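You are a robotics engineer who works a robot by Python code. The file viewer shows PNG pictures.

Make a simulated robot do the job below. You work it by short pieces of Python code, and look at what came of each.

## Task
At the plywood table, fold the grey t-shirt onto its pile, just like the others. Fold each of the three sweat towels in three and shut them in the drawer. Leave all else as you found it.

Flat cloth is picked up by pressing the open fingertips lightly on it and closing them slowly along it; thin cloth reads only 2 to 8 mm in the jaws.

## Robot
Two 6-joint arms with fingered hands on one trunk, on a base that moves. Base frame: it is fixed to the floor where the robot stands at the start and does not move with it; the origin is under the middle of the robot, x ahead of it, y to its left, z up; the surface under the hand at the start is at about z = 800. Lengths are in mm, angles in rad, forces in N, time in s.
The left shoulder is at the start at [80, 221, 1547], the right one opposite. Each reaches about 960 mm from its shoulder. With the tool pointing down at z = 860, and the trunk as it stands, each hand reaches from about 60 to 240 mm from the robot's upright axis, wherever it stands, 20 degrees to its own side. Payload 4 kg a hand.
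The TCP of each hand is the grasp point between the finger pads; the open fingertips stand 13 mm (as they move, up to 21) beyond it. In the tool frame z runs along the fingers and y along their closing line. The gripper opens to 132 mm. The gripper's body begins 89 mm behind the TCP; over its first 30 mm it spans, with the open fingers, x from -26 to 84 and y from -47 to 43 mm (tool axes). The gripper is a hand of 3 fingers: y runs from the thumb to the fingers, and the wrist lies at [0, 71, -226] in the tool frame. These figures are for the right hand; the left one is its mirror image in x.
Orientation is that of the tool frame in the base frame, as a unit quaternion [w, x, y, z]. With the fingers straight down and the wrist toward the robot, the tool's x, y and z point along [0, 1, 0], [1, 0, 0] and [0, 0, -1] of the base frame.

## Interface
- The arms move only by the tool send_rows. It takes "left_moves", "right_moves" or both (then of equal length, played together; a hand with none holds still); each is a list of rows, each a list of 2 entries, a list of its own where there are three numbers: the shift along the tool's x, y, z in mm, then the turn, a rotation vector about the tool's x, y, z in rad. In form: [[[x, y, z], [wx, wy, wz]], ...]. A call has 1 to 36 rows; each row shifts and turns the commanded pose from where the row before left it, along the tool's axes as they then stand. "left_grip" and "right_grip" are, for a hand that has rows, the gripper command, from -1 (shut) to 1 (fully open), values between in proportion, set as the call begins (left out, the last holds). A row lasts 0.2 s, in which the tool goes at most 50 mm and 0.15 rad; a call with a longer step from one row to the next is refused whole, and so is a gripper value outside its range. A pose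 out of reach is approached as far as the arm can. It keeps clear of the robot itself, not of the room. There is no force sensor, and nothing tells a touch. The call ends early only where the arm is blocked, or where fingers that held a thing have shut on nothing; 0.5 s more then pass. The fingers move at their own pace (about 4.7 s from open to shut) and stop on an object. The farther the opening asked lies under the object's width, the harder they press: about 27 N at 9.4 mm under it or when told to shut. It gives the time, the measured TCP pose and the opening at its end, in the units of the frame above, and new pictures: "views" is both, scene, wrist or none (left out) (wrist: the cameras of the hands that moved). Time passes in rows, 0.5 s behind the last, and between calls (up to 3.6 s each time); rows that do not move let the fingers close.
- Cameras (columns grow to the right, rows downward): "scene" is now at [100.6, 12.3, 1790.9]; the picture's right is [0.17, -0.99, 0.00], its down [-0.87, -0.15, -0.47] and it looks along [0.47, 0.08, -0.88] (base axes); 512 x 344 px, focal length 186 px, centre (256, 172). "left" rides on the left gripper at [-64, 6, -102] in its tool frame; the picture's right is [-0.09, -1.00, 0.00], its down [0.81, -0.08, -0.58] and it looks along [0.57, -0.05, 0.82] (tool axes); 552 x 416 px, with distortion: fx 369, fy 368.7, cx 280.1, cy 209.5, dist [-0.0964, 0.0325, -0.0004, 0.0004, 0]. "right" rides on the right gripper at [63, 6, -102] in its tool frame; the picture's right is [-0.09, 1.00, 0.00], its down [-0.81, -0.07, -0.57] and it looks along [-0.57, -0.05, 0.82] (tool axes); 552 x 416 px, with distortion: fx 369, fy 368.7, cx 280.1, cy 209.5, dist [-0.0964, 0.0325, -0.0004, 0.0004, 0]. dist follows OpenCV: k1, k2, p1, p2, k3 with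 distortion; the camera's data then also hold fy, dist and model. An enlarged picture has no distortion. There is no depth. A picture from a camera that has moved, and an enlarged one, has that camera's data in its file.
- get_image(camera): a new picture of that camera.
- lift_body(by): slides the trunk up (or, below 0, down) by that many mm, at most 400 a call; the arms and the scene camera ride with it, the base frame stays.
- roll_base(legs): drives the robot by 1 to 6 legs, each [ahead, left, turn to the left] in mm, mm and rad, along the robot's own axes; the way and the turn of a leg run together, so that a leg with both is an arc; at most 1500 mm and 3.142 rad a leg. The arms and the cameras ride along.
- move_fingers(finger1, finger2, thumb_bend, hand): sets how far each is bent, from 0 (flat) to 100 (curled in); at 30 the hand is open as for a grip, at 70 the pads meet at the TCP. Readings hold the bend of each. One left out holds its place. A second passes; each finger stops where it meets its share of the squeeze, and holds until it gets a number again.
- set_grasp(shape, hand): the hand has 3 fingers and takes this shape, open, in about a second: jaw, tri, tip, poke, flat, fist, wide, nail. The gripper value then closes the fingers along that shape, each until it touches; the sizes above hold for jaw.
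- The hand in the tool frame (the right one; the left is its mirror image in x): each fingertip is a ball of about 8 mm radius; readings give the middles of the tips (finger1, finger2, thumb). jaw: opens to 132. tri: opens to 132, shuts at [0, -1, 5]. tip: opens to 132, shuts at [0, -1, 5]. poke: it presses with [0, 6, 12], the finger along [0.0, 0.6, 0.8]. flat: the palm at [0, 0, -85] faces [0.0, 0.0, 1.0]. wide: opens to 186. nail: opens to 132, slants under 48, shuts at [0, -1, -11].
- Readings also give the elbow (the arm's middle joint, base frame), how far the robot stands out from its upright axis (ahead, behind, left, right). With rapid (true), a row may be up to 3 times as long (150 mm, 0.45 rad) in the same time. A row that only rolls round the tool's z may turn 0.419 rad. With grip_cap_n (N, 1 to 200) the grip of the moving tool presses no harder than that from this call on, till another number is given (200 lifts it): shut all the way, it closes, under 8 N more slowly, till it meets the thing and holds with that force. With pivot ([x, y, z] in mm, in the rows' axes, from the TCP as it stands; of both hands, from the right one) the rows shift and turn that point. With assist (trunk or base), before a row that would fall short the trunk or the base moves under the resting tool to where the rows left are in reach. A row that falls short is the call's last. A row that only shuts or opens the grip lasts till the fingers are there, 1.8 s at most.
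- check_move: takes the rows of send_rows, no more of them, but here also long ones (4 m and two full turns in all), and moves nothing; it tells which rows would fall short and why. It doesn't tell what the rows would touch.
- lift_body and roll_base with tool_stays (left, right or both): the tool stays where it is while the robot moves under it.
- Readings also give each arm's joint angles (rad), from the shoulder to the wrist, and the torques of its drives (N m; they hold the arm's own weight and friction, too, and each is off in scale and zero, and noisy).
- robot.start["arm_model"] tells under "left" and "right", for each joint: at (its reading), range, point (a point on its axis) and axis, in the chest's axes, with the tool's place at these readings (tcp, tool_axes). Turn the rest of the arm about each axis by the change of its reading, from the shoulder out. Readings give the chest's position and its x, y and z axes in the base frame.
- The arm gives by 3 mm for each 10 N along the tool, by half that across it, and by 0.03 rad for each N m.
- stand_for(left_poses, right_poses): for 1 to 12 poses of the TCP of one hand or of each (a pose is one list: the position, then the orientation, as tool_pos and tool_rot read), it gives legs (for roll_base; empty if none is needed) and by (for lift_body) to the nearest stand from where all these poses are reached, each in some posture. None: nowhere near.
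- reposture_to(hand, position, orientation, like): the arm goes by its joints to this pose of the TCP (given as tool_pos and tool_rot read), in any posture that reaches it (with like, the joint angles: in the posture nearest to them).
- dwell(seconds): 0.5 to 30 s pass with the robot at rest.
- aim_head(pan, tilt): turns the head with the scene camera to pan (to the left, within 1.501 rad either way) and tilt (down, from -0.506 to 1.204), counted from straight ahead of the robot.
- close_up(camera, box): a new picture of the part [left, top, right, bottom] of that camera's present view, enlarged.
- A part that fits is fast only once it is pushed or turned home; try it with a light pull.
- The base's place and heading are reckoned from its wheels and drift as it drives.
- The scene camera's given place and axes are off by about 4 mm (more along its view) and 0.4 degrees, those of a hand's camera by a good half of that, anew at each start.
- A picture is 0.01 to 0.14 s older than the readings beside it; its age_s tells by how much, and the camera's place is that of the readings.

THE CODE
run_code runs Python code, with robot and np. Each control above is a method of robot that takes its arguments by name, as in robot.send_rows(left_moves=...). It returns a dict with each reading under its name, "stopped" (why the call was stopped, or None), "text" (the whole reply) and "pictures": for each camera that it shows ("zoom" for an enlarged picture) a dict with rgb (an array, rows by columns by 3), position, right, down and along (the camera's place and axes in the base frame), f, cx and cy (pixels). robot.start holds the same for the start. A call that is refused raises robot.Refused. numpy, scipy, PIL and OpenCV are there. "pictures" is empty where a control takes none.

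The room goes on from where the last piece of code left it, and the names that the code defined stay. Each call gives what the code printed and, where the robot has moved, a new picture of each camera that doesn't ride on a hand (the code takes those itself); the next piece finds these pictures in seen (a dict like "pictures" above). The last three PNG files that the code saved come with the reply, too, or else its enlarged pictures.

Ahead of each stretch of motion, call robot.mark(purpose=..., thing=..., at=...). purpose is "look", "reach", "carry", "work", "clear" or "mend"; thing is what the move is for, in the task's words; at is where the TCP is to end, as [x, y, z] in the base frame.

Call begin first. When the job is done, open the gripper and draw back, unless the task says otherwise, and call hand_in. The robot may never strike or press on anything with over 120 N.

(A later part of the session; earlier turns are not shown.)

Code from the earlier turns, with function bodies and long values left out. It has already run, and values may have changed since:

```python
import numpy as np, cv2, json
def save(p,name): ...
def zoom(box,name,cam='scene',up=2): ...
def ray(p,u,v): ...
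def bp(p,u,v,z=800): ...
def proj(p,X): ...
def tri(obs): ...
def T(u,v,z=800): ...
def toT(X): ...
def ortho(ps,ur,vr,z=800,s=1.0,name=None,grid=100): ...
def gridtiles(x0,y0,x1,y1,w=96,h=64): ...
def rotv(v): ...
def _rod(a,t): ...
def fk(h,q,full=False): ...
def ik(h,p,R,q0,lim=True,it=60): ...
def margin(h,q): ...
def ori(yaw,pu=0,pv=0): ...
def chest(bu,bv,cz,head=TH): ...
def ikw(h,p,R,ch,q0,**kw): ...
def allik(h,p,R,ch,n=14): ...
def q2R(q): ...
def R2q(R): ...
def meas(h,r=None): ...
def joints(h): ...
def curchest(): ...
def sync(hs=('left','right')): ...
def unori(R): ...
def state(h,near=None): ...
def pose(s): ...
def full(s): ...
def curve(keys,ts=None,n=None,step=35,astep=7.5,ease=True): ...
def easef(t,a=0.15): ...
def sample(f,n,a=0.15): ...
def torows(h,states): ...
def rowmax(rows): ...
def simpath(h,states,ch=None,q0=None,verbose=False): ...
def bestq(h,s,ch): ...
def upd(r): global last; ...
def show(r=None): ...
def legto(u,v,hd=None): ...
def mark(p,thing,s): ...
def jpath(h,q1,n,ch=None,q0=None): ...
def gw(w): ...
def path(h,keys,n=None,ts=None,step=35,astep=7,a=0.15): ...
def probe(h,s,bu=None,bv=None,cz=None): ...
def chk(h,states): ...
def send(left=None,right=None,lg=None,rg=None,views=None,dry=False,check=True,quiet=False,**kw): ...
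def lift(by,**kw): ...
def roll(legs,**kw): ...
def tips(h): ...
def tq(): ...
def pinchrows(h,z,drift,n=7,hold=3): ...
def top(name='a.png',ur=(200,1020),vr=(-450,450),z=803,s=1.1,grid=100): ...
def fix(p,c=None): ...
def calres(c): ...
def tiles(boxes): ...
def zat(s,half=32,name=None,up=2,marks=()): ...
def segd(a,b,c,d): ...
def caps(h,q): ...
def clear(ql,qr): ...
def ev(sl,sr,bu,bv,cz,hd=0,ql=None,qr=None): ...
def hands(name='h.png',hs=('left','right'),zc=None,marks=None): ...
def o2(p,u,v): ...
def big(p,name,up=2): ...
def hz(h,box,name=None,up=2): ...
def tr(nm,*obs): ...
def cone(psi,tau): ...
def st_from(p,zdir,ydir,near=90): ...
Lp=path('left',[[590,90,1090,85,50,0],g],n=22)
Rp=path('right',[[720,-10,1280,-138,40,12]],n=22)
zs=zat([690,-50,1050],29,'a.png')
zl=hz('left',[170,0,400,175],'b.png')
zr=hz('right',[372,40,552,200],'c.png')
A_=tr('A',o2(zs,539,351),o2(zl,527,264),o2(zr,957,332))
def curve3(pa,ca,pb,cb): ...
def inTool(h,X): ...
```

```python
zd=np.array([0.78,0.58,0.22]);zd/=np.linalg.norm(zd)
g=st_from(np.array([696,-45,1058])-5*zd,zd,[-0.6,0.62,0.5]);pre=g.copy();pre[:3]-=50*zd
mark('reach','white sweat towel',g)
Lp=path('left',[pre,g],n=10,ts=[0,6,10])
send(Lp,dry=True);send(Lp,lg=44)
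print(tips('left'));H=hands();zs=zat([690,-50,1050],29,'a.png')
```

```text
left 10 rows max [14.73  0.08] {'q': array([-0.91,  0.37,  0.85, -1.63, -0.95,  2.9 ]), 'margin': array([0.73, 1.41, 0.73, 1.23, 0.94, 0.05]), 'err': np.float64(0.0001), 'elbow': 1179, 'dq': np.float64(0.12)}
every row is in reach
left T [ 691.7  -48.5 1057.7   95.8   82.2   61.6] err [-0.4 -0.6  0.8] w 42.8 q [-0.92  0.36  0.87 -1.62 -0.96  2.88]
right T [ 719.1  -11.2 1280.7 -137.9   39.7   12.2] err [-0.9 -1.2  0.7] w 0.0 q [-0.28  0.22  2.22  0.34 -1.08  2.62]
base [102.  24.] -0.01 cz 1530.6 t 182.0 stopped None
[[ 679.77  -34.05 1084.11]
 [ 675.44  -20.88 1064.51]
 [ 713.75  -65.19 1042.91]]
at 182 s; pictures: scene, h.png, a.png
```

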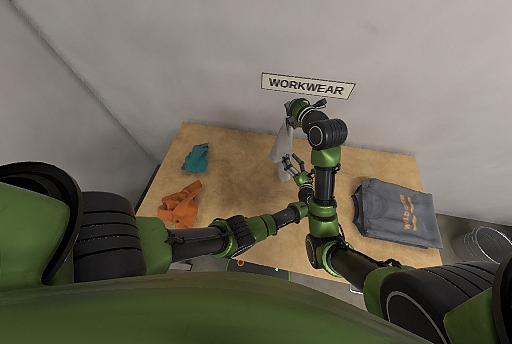

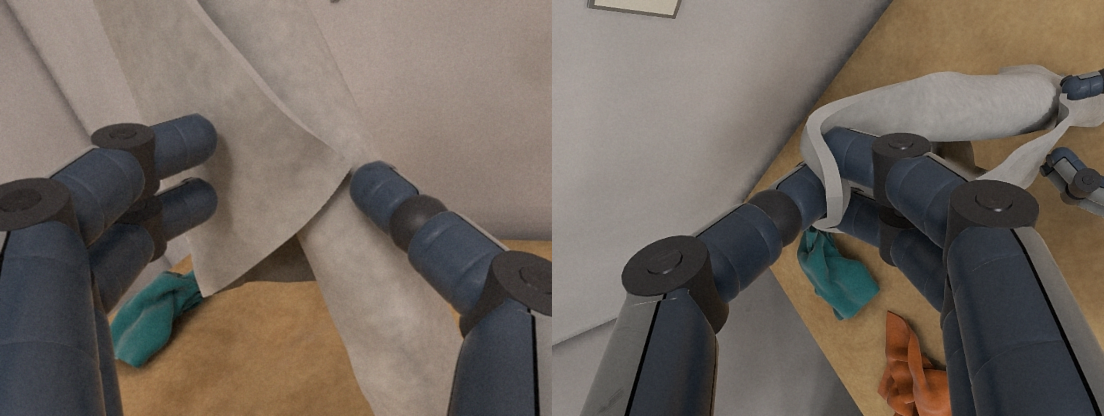

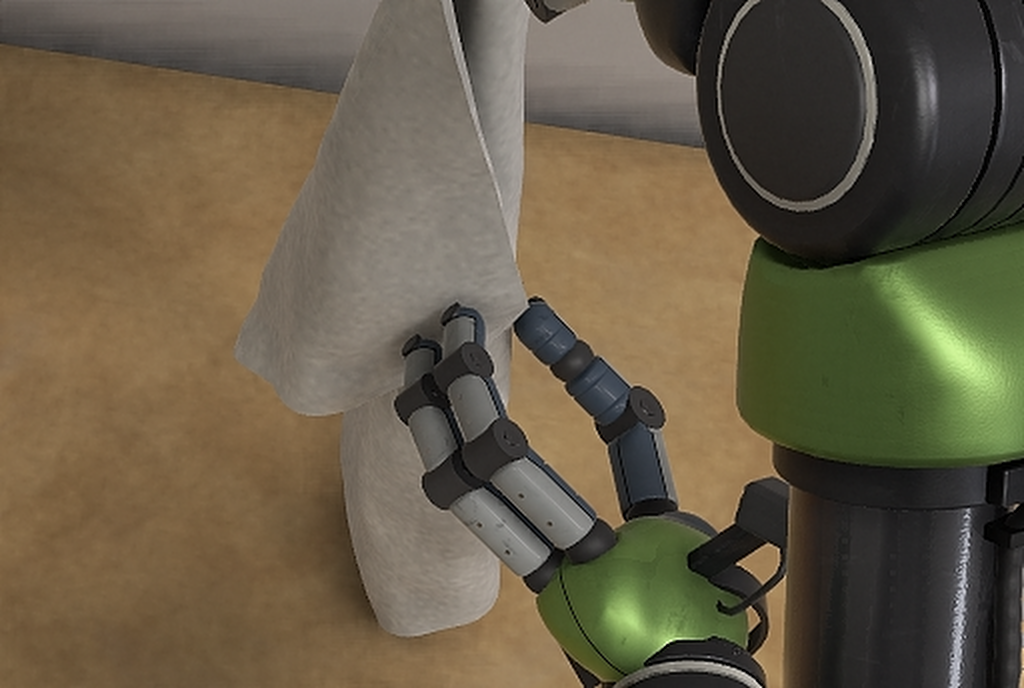

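```python
s=state('left');send([s]*4,lg=68)
print(tips('left'));H=hands();zs=zat([690,-50,1050],29,'a.png')
```

```text
left T [ 691.8  -48.3 1057.7   95.8   82.2   61.6] err [-0.3 -0.4  0.8] w 66.9 q [-0.92  0.36  0.87 -1.62 -0.96  2.88]
right T [ 719.2  -11.2 1280.6 -137.9   39.7   12.2] err [-0.8 -1.2  0.6] w 0.0 q [-0.28  0.22  2.22  0.34 -1.08  2.62]
base [102.  24.] -0.01 cz 1530.6 t 183.6 stopped None
[[ 672.9   -26.89 1088.99]
 [ 668.95  -13.79 1069.15]
 [ 720.69  -72.48 1036.8 ]]
at 184 s; pictures: scene, h.png, a.png
```

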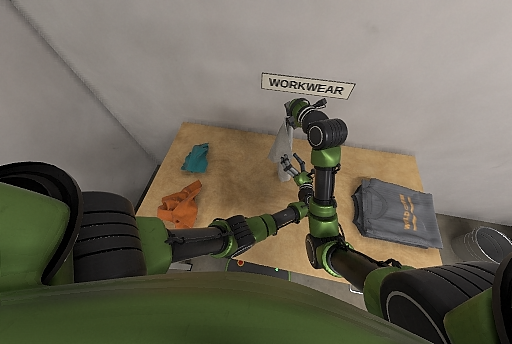

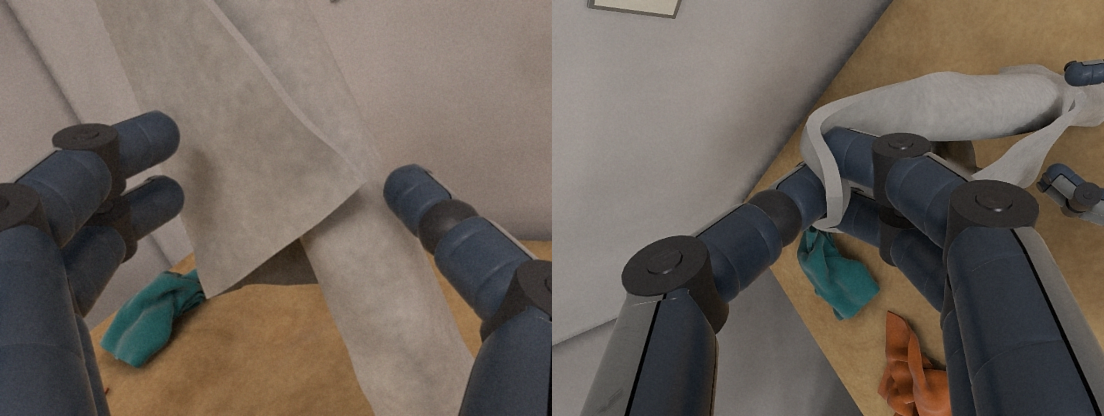

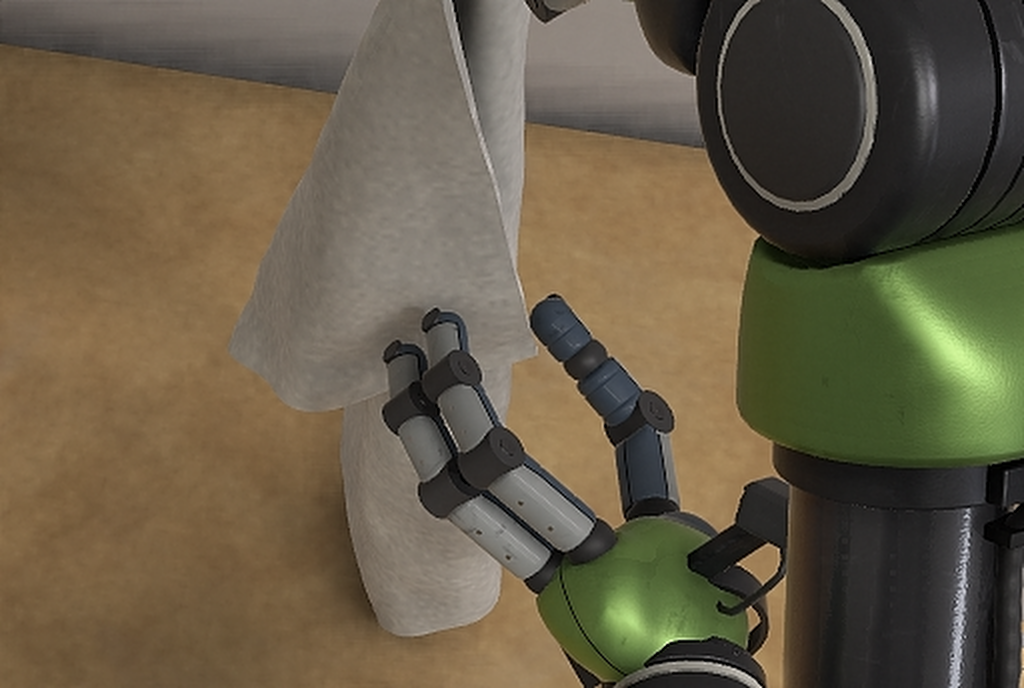

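```python
A_=tr('A',o2(zs,535,355),(H['left'],364,182));print(inTool('left',A_))
s=state('left');d=np.array([5,2,0,0,0,0])
send([s+d*0.5]+[s+d]*6+[s+d*k for k in (0.9,0.7,0.5,0.4,0.4,0.4)],lg=0)
H=hands();zs=zat([690,-50,1050],29,'a.png')
```

```text
A [ 701.4  -67.9 1048.8] [ 4.5 -5.1] [-9.8 14.1]
[ -4.4 -22.4  -5.9]
left T [ 693.5  -47.8 1058.    95.8   82.2   61.6] err [-0.6 -0.7  1.1] w 0.0 q [-0.92  0.36  0.87 -1.62 -0.96  2.88]
right T [ 719.2  -11.2 1280.5 -137.9   39.7   12.2] err [-0.8 -1.2  0.5] w 0.0 q [-0.28  0.22  2.22  0.34 -1.08  2.62]
base [102.  24.] -0.01 cz 1530.6 t 187.8 stopped None
at 188 s; pictures: scene, h.png, a.png
```

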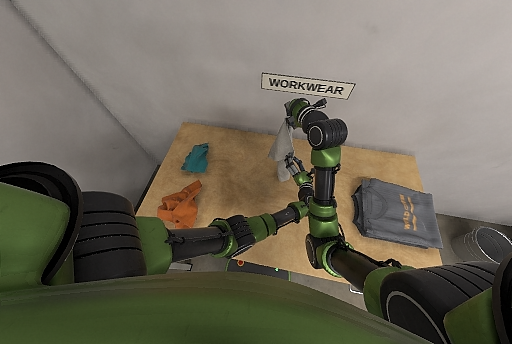

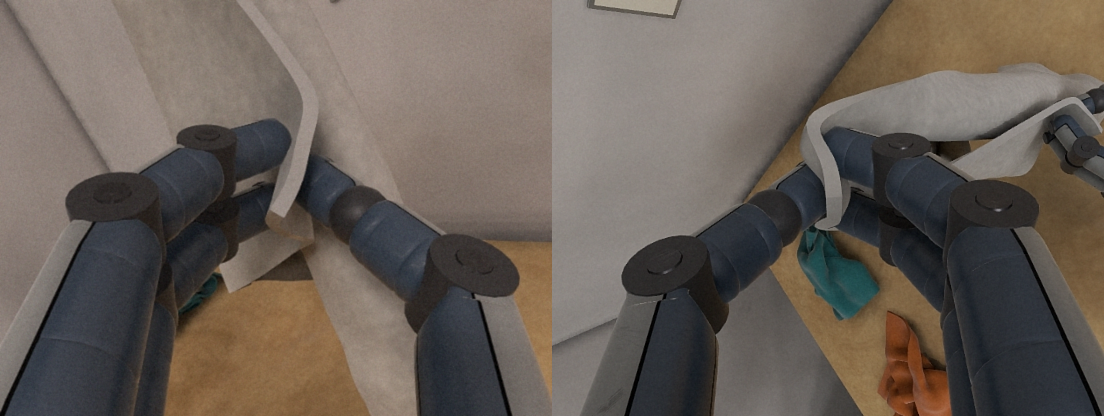

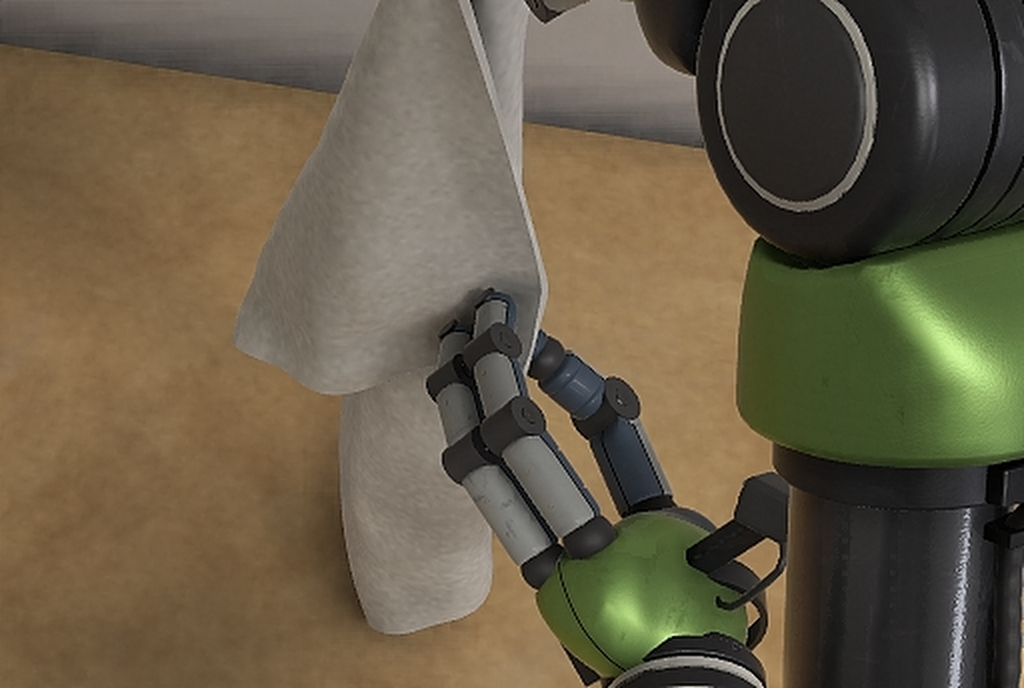

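```python
mark('work','white sweat towel',[850,135,1335])
n=24;Rp=path('right',[[770,-60,1305,-143,45,13],[850,-95,1335,-150,50,14]],n=n,ts=[0,1,2])
d0=state('left')[:3]-state('right')[:3]
D=sample(curve([d0,[-75,35,-205],[-70,145,-155],[-25,218,-60],[0,230,0]],ts=[0,1,2,3,4]),n)[:,:3]
O=path('left',[[0,0,0,75,75,20],[0,0,0,50,62,-14]],n=n,ts=[0,1,2])
Lp=np.c_[Rp[:,:3]+D,O[:,3:]]
print(np.linalg.norm(D,axis=1).round());send(Lp,Rp,dry=True);send(Lp,Rp)
H=hands();zs=zat([850,20,1080],65,'a.png')
```

```text
[228. 227. 227. 226. 224. 223. 221. 219. 218. 219. 221. 223. 224. 224. 225. 227. 228. 227. 228. 229. 229. 230. 230. 230.]
left 24 rows max [32.4   0.06] {'q': array([-0.01,  0.58,  1.81,  0.75, -1.73,  0.91]), 'margin': array([0.95, 1.05, 0.46, 1.25, 0.28, 0.12]), 'err': np.float64(0.0002), 'elbow': 1154, 'dq': np.float64(0.21)}
right 24 rows max [9.69 0.01] {'q': array([-0.06,  0.44,  1.9 ,  0.52, -0.83,  2.58]), 'margin': array([1.59, 1.38, 0.37, 2.34, 0.94, 0.38]), 'err': np.float64(0.0003), 'elbow': 1174, 'dq': np.float64(0.02)}
every row is in reach
left T [ 849.   134.1 1335.9   50.1   62.   -13.9] err [-1.  -0.9  0.9] w 0.0 q [-0.01  0.58  1.84  0.74 -1.74  0.93]
right T [ 849.3  -95.5 1335.3 -149.8   49.8   14.1] err [-0.7 -0.5  0.3] w 0.0 q [-0.06  0.43  1.93  0.53 -0.85  2.58]
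base [102.  24.] -0.01 cz 1530.6 t 193.7 stopped None
at 194 s; pictures: scene, h.png, a.png
```

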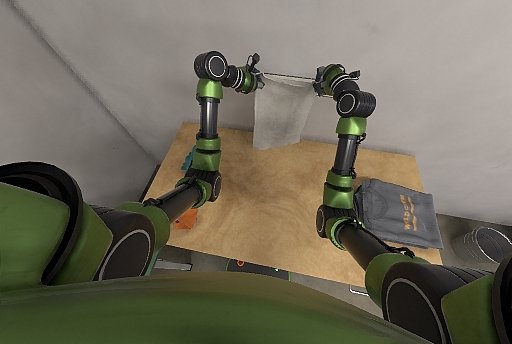

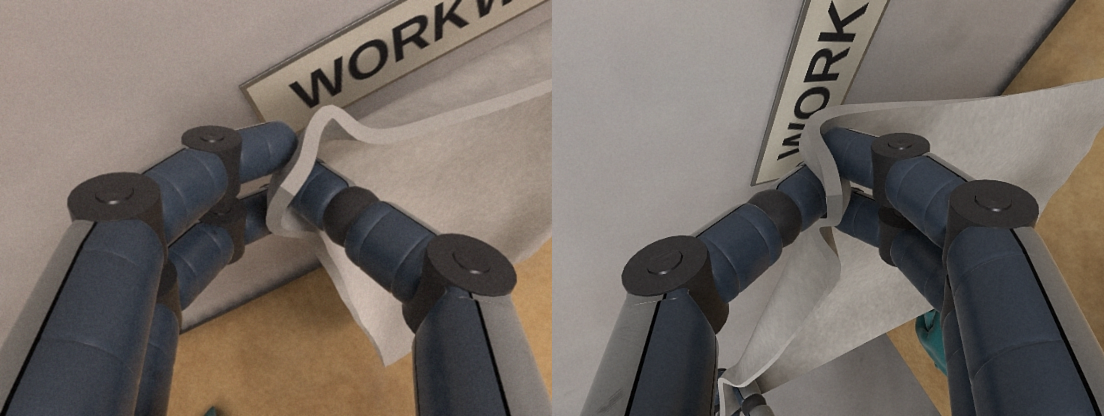

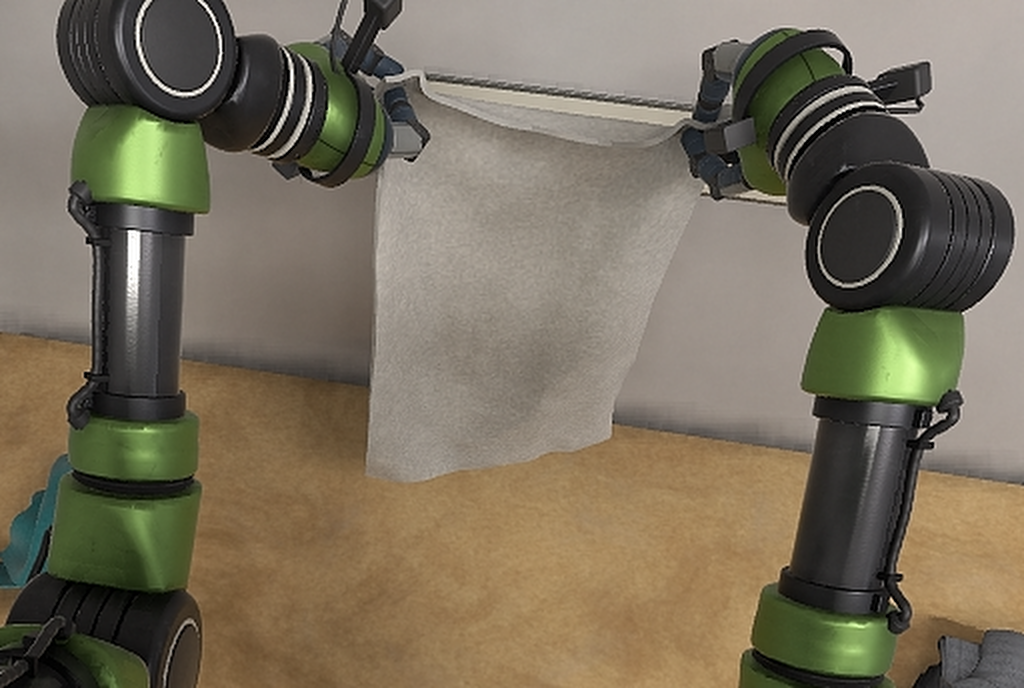

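```python
zs=zat([860,20,900],36,'a.png');H=hands()
```

```text
at 198 s; pictures: a.png, h.png
```

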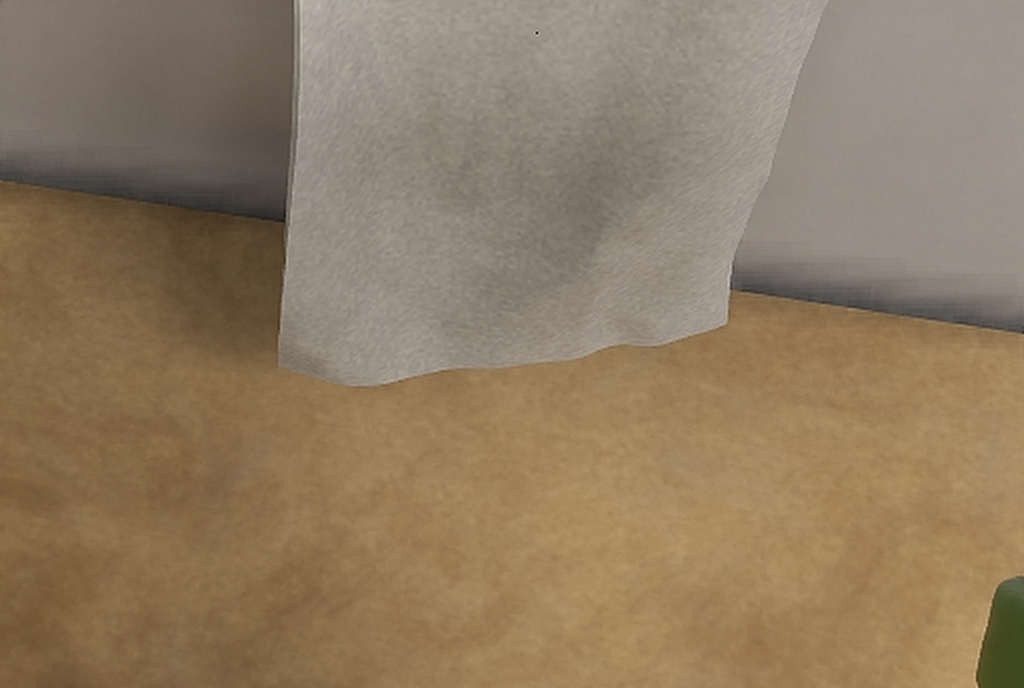

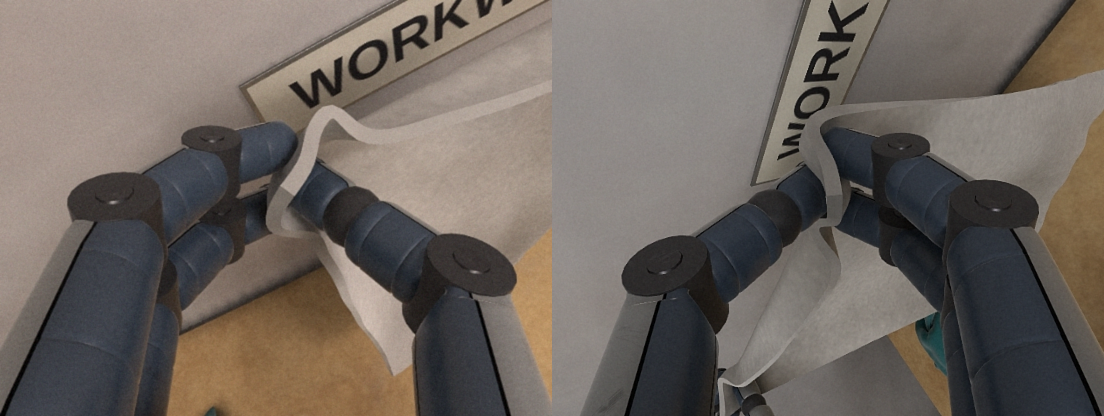

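```python
c=tr('BL',o2(zs,279,367),(H['left'],393,376))
for zz in (c[2],c[2]+15): print(toT(bp(zs,727/2,324/2,zz)),toT(bp(zs,360/2,386/2,zz)))
```

```text
BL [807.4 149.5 936.2] [0.7 0.1] [-0.6  0.5]
[ 879.4  -108.05  936.23] [800.92 101.21 936.23]
[ 867.34 -105.5   951.23] [790.25 100.05 951.23]
at 198 s; pictures: none, as the robot has not moved
```

```python
lift(-115)
Lp=path('left',[[790,141,1175,50,58,-12],[660,142,1040,55,48,-10],[520,142,900,60,38,-8]],n=22,ts=[0,1,3,5])
Rp=path('right',[[790,-101,1175,-150,47,12],[660,-102,1040,-152,40,10],[520,-102,900,-155,32,8]],n=22,ts=[0,1,3,5])
send(Lp,Rp,dry=True);send(Lp,Rp)
H=hands();S=top(ur=(380,1000),vr=(-300,350),z=804,s=1.5,grid=50)
```

```text
left T [ 849.8  134.4 1221.5   50.    62.1  -14. ] err [0. 0. 0.] w 0.0 q [-0.01  0.58  1.84  0.75 -1.74  0.93]
right T [ 849.9  -95.  1222.  -149.8   49.8   14.2] err [0. 0. 0.] w 0.0 q [-0.06  0.44  1.93  0.53 -0.85  2.58]
base [102.  24.] -0.01 cz 1415.2 t 199.9 stopped None
left 22 rows max [26.64  0.03] {'q': array([-0.05, -0.41,  2.19,  0.71, -1.5 ,  0.92]), 'margin': array([1.82, 0.75, 0.35, 2.11, 0.2 , 2.  ]), 'err': np.float64(0.0002), 'elbow': 1039, 'dq': np.float64(0.06)}
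right 22 rows max [26.64  0.02] {'q': array([-0.22, -0.57,  2.17,  0.43, -0.37,  2.58]), 'margin': array([1.64, 0.58, 0.33, 2.34, 1.13, 0.41]), 'err': np.float64(0.0002), 'elbow': 1038, 'dq': np.float64(0.06)}
every row is in reach
left T [518.2 141.1 900.6  59.7  38.2  -8.3] err [-1.8 -0.9  0.6] w 0.0 q [-0.05 -0.41  2.19  0.72 -1.49  0.92]
right T [ 518.5  -99.7  898.5 -154.8   32.5    8.3] err [-1.5  2.3 -1.5] w 0.0 q [-0.23 -0.58  2.17  0.44 -0.34  2.57]
base [102.  24.] -0.01 cz 1415.4 t 204.9 stopped None
at 205 s; pictures: scene, h.png, a.png
```

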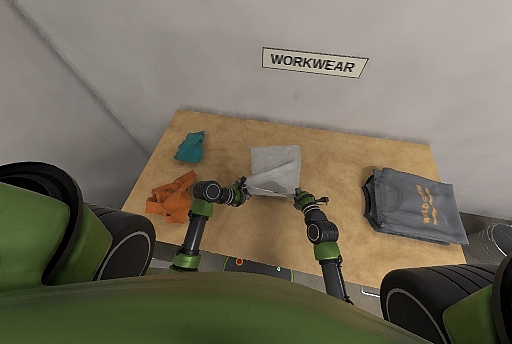

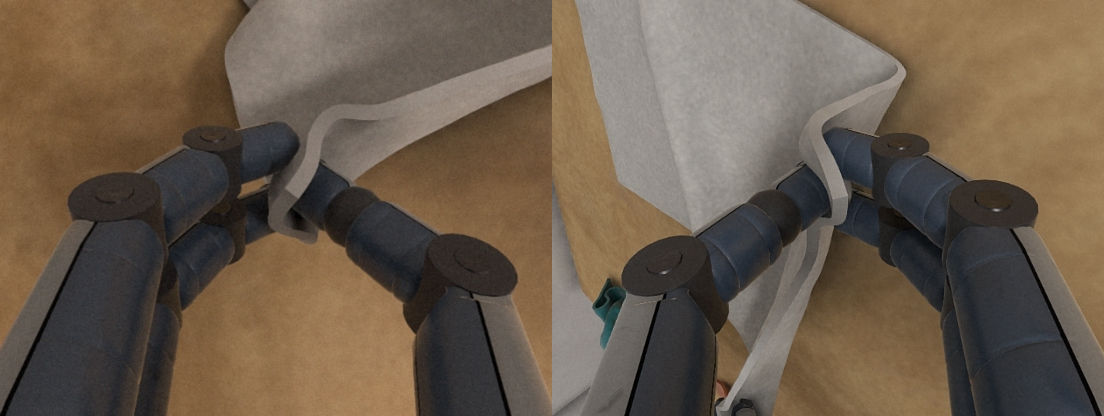

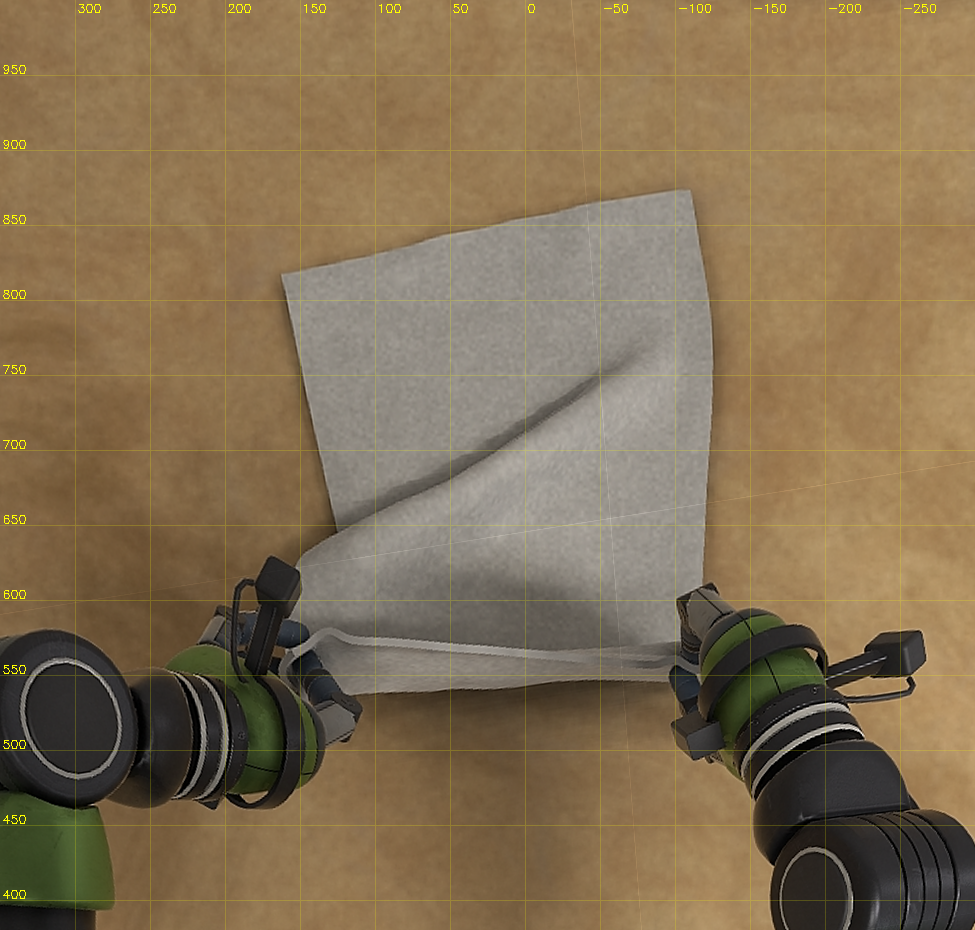

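```python
Lp=path('left',[[430,144,885,72,28,-6]],n=8);Rp=path('right',[[432,-104,885,-155,14,5]],n=8)
send(Lp,Rp,dry=True);send(Lp,Rp)
H=hands();S=top(ur=(380,1000),vr=(-300,350),z=804,s=1.5,grid=50)
```

```text
left 8 rows max [13.42  0.04] {'q': array([-0.06, -0.59,  2.28,  0.75, -1.44,  1.14]), 'margin': array([1.8 , 0.56, 0.28, 2.11, 0.51, 1.86]), 'err': np.float64(0.0001), 'elbow': 1000000000, 'dq': np.float64(0.03)}
right 8 rows max [13.13  0.05] {'q': array([-0.31, -0.65,  2.31,  0.15, -0.71,  2.93]), 'margin': array([1.56, 0.5 , 0.26, 2.46, 1.3 , 0.07]), 'err': np.float64(0.0), 'elbow': 1000000000, 'dq': np.float64(0.07)}
every row is in reach
left T [427.5 142.5 886.   71.8  28.2  -6.1] err [-2.5 -1.5  1. ] w 0.0 q [-0.08 -0.61  2.29  0.75 -1.42  1.14]
right T [ 430.8 -101.3  883.8 -154.9   14.2    5.3] err [-1.2  2.7 -1.2] w 0.0 q [-0.33 -0.67  2.31  0.13 -0.68  2.96]
base [102.  24.] -0.01 cz 1415.3 t 206.9 stopped None
at 207 s; pictures: scene, h.png, a.png
```

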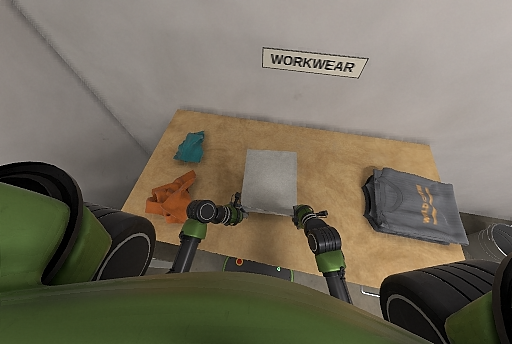

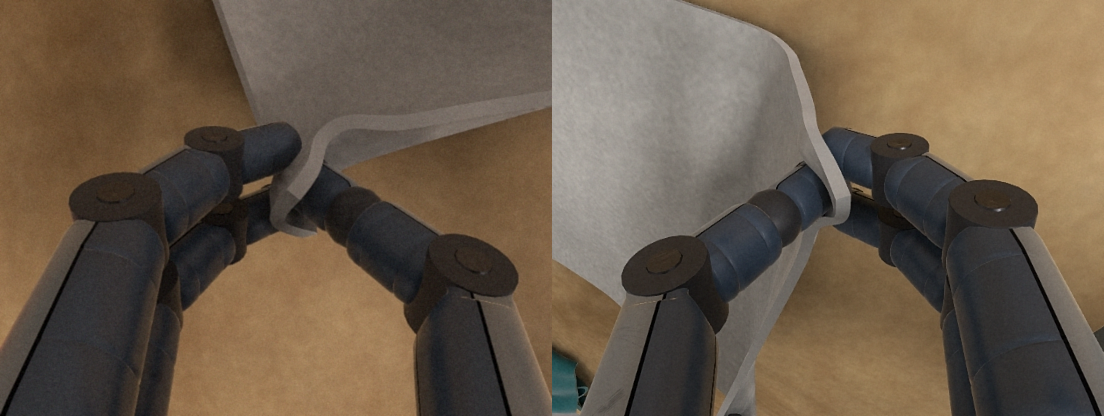

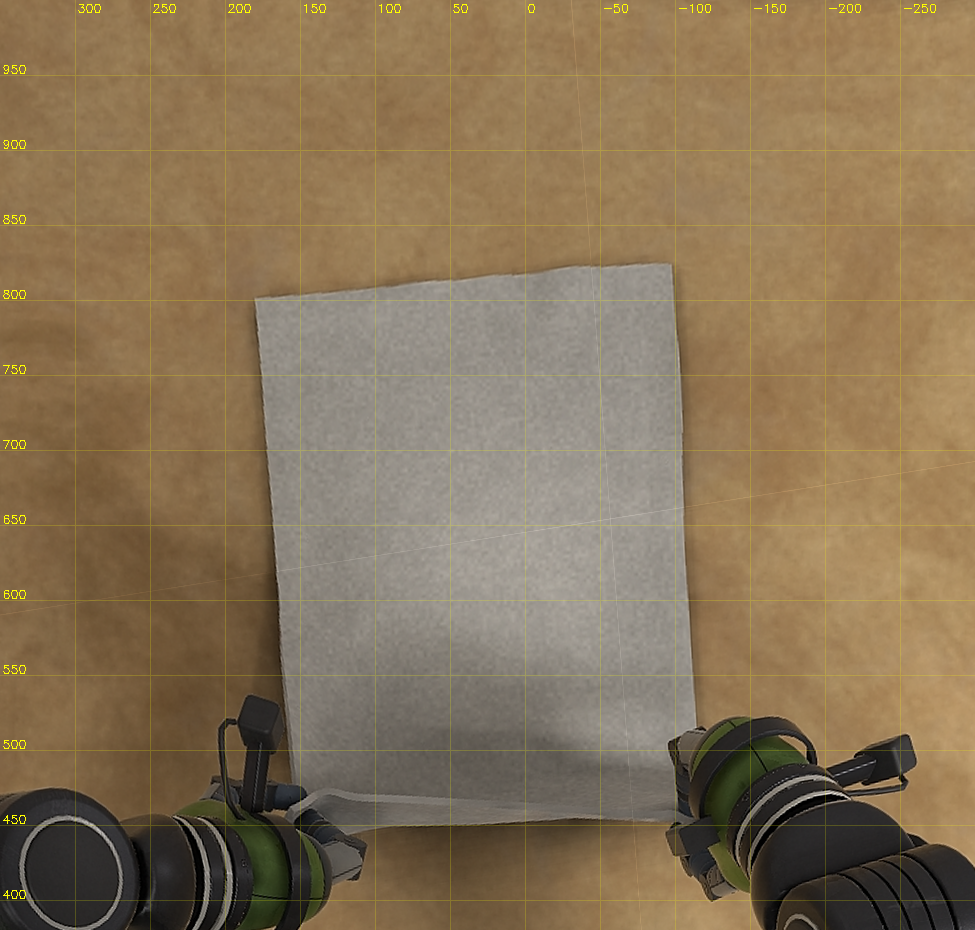

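```python
Lp=path('left',[[505,144,918,76,18,-10],[565,146,872,76,8,-16],[612,147,832,76,2,-20]],n=16,ts=[0,1.2,2.2,3.2])
Rp=path('right',[[525,-97,918,-152,0,8],[588,-96,872,-150,-10,12],[636,-94,832,-150,-18,14]],n=16,ts=[0,1.2,2.2,3.2])
send(Lp,Rp,dry=True);send(Lp,Rp)
H=hands();S=top(ur=(380,900),vr=(-300,350),z=808,s=1.5,grid=50)
```

```text
left 16 rows max [19.92  0.05] {'q': array([ 0.1 ,  0.17,  1.41,  1.02, -1.8 ,  1.32]), 'margin': array([1.76, 0.57, 0.28, 1.84, 0.2 , 1.57]), 'err': np.float64(0.0001), 'elbow': 1039, 'dq': np.float64(0.1)}
right 16 rows max [21.02  0.05] {'q': array([-0.03,  0.24,  1.41,  0.55, -1.31,  2.72]), 'margin': array([1.57, 0.52, 0.25, 2.31, 0.67, 0.08]), 'err': np.float64(0.0001), 'elbow': 1039, 'dq': np.float64(0.13)}
every row is in reach
left T [610.2 147.  832.3  76.    2.  -19.6] err [-1.8 -0.   0.3] w 0.0 q [ 0.1   0.15  1.46  1.02 -1.8   1.33]
right T [ 635.2  -92.8  829.9 -150.1  -17.9   14. ] err [-0.8  1.2 -2.1] w 0.0 q [-0.03  0.22  1.44  0.55 -1.31  2.73]
base [102.  24.] -0.01 cz 1415.4 t 210.6 stopped None
at 211 s; pictures: scene, h.png, a.png
```

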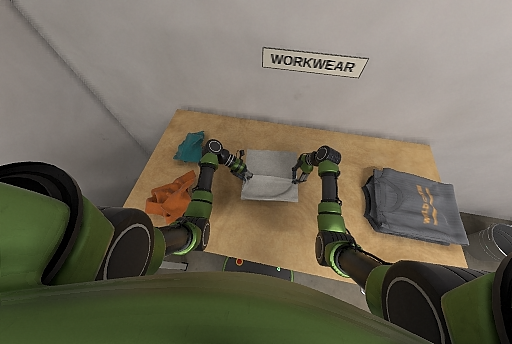

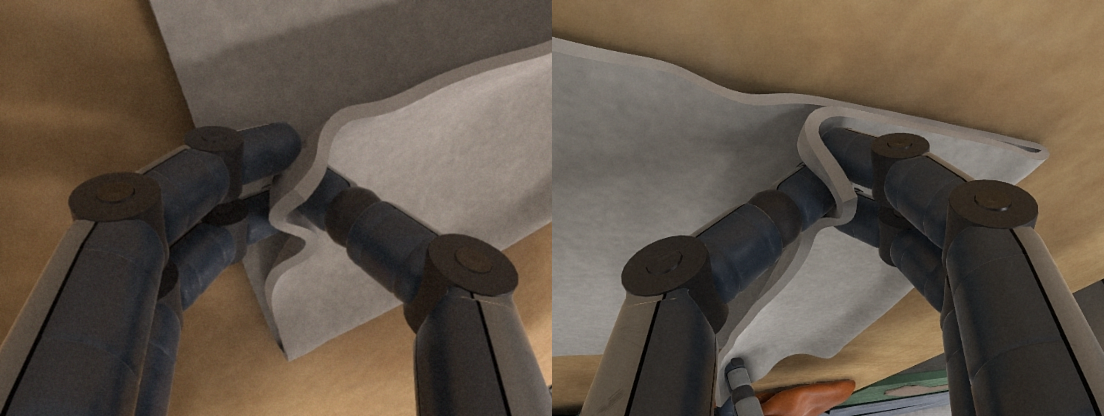

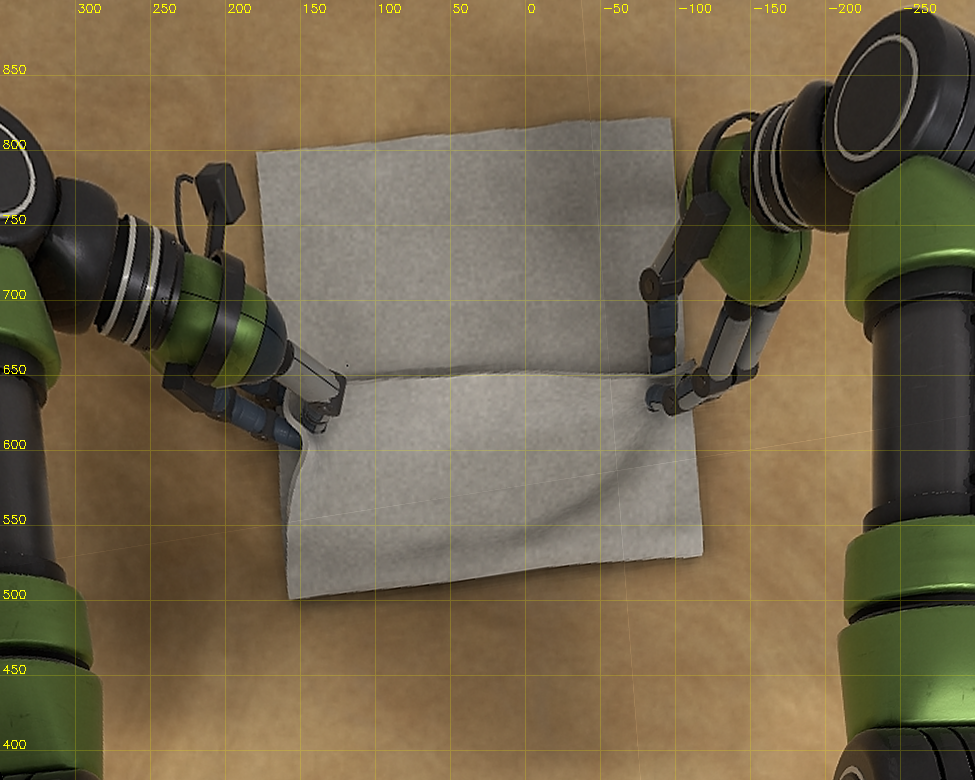

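```python
send(path('left',[[641,150,828,76,2,-20]],n=4),path('right',[[657,-93,828,-150,-18,14]],n=4))
mark('clear','white sweat towel',[790,-75,880])
Lp=[[641,150,828,76,2,-20],[642,151,829,76,2,-20],[643,152,830,76,2,-20],[644,154,831,76,2,-20],[646,158,834,76,2,-20]]+list(sample(curve([[646,158,834,76,2,-20],[660,178,862,82,2,-16],[720,185,900,105,2,-6]]),8))
Rp=[[657,-93,828,-150,-18,14],[658,-94,829,-150,-17,14],[659,-95,830,-150,-16,14],[660,-97,831,-150,-15,14],[663,-100,834,-150,-14,14]]+list(sample(curve([[663,-100,834,-150,-14,14],[682,-112,862,-150,-10,10],[745,-105,900,-150,-3,3]]),8))
send(Lp,Rp,lg=40,rg=40)
H=hands();S=top(ur=(380,900),vr=(-300,350),z=806,s=1.5,grid=50)
```

```text
left T [639.2 150.1 827.6  76.    2.  -19.6] err [-1.8  0.1 -0.4] w 0.0 q [ 0.1   0.23  1.33  1.01 -1.78  1.3 ]
right T [ 656.1  -91.4  826.  -150.1  -17.9   14.1] err [-0.9  1.6 -2. ] w 0.0 q [-0.04  0.28  1.35  0.56 -1.29  2.71]
base [102.  24.] -0.01 cz 1415.4 t 211.9 stopped None
left T [718.5 185.3 900.4 105.1   2.   -6.2] err [-1.5  0.3  0.4] w 40.5 q [ 0.07  0.35  1.45  0.79 -1.58  1.87]
right T [ 744.6 -104.4  898.1 -150.1   -3.2    3.1] err [-0.4  0.6 -1.9] w 41.2 q [-0.09  0.38  1.44  0.35 -1.22  2.71]
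base [102.  24.] -0.01 cz 1415.4 t 215.9 stopped None
at 216 s; pictures: scene, h.png, a.png
```

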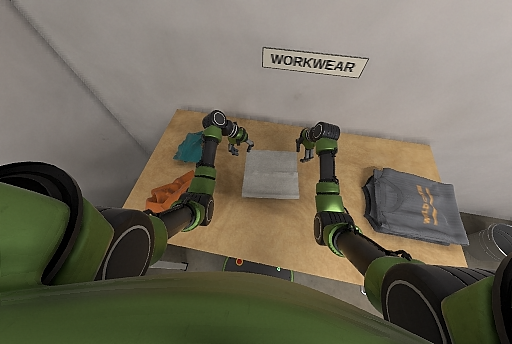

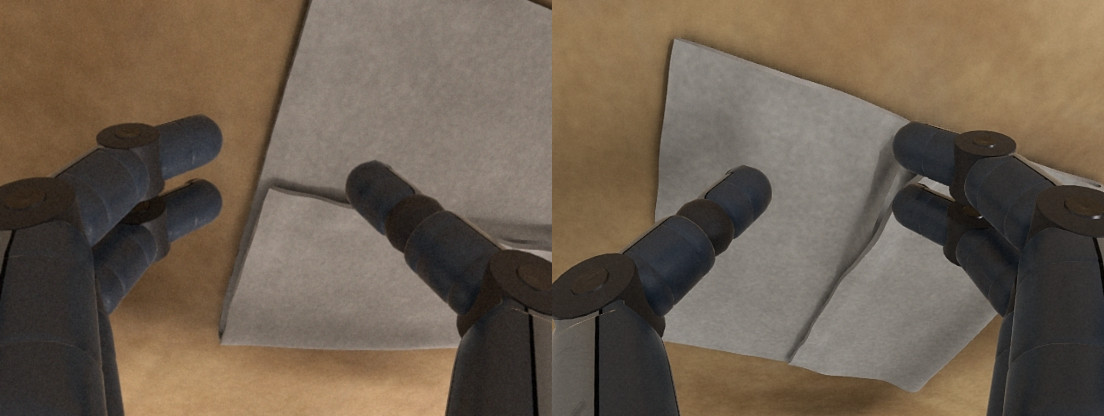

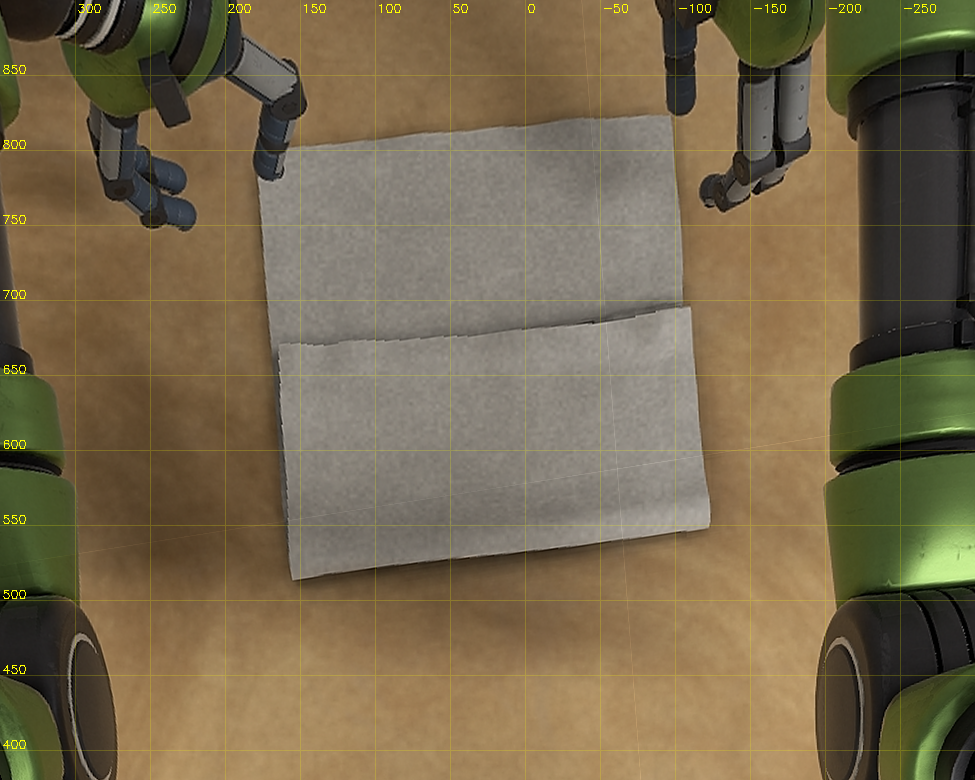

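```python
sync()
mark('reach','white sweat towel',[790,-73,816])
Lp=path('left',[[762,155,865,148,0,0],[770,149,835,155,0,0],[770,149,816,155,0,0]],n=11,ts=[0,6,8.5,11]);Rp=path('right',[[785,-78,865,-154,0,0],[790,-73,835,-155,0,0],[790,-73,816,-155,0,0]],n=11,ts=[0,6,8.5,11])
send(Lp,Rp,lg=38,rg=38);tq();H=hands()
```

```text
Traceback (most recent call last):
  File "code79", line 5, in <module>
    send(Lp,Rp,lg=38,rg=38);tq();H=hands()
    ~~~~^^^^^^^^^^^^^^^^^^^
  File "code15", line 19, in send
    r=upd(robot.send_rows(**args,**kw))
          ~~~~~~~~~~~~~~~^^^^^^^^^^^^^
Refused: row 2 steps farther than a row can; nothing moved
at 216 s; pictures: scene
```

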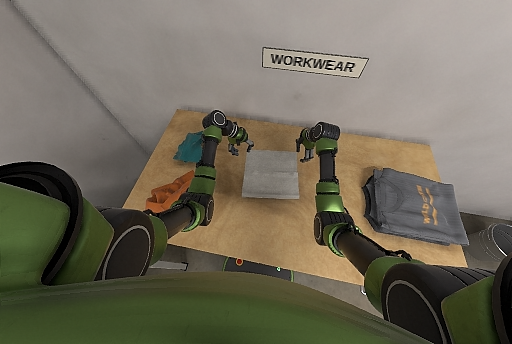

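```python
Lp=path('left',[[762,155,865,146,0,0],[770,149,835,155,0,0],[770,149,816,155,0,0]],n=14,ts=[0,8,11,13.5]);Rp=path('right',[[785,-78,865,-154,0,0],[790,-73,835,-155,0,0],[790,-73,816,-155,0,0]],n=14,ts=[0,8,11,13.5])
send(Lp,Rp,lg=38,rg=38);tq();H=hands()
```

```text
left T [770.1 149.3 816.4 154.9   0.    0.2] err [0.1 0.3 0.4] w 39.2 q [-0.12  0.41  1.15  0.25 -0.9   2.74]
right T [ 791.   -72.8  817.4 -155.     0.4   -0. ] err [1.  0.2 1.4] w 39.5 q [-0.18  0.49  1.01  0.23 -0.83  2.78]
base [102.  24.] -0.01 cz 1415.5 t 219.2 stopped None
   tq [0.38, 14.12, 1.16, 7.44, 0.58, 0.64, -0.45] [0.01, 15.53, -0.4, 6.35, 0.09, 0.62, -0.24] 
   tipz [811.84 811.67 812.99] [811.37 812.48 813.37] [58.0, 59.0, 58.0] [59.0, 59.0, 58.0]
at 219 s; pictures: scene, h.png
```

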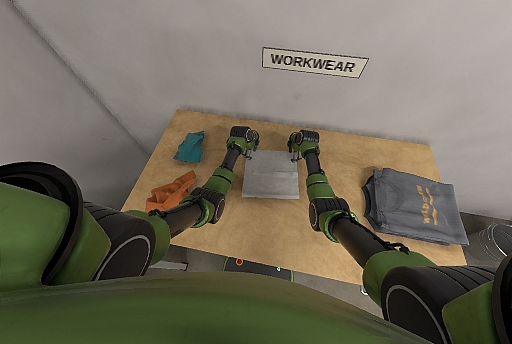

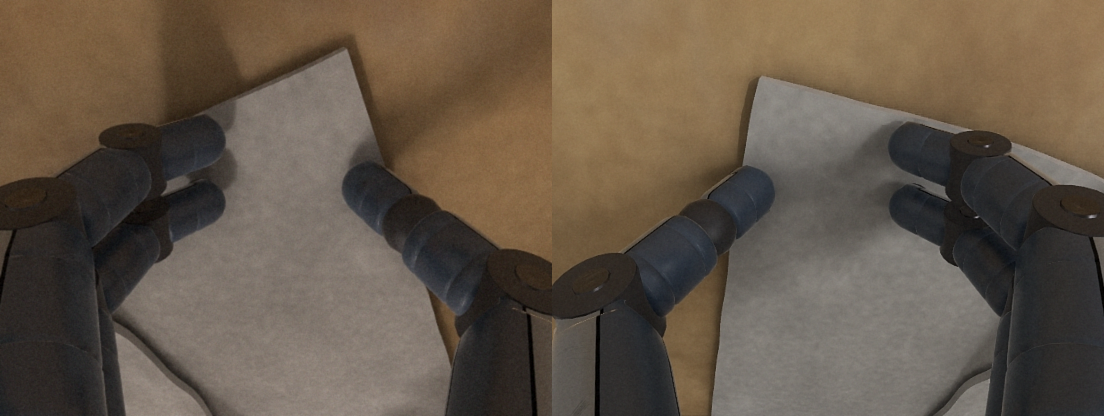

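```python
mark('work','white sweat towel',[628,-90,835])
send(pinchrows('left',815,-14,n=6),pinchrows('right',815,-14,n=6),lg=0,rg=0,quiet=True)
H=hands('b.png')
Lp=path('left',[[728,155,850,155,2],[678,151,890,153,10],[640,148,865,151,18],[608,145,838,150,24]],n=16,ts=[0,1,2,3,4])
Rp=path('right',[[749,-82,850,-155,2],[701,-86,890,-153,10],[664,-89,865,-151,18],[634,-91,838,-150,24]],n=16,ts=[0,1,2,3,4])
send(Lp,Rp,dry=True);send(Lp,Rp)
H=hands();S=top(ur=(380,900),vr=(-300,350),z=810,s=1.5,grid=50)
```

```text
left 16 rows max [21.29  0.05] {'q': array([-0.22, -0.25,  1.86,  0.24, -0.55,  2.63]), 'margin': array([1.64, 0.9 , 0.7 , 2.61, 0.97, 0.22]), 'err': np.float64(0.0002), 'elbow': 1039, 'dq': np.float64(0.11)}
right 16 rows max [20.77  0.05] {'q': array([-0.23, -0.17,  1.79,  0.25, -0.56,  2.62]), 'margin': array([1.64, 0.98, 0.77, 2.61, 0.99, 0.19]), 'err': np.float64(0.0001), 'elbow': 1039, 'dq': np.float64(0.12)}
every row is in reach
left T [608.4 145.2 838.  149.7  23.8   0.1] err [0.4 0.2 0. ] w 0.0 q [-0.23 -0.26  1.87  0.23 -0.56  2.64]
right T [ 634.9  -90.2  838.5 -150.2   24.1   -0.1] err [0.9 0.8 0.5] w 0.0 q [-0.23 -0.18  1.81  0.24 -0.56  2.63]
base [102.  24.] -0.01 cz 1415.4 t 225.9 stopped None
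at 227 s; pictures: scene, b.png, h.png, a.png
```

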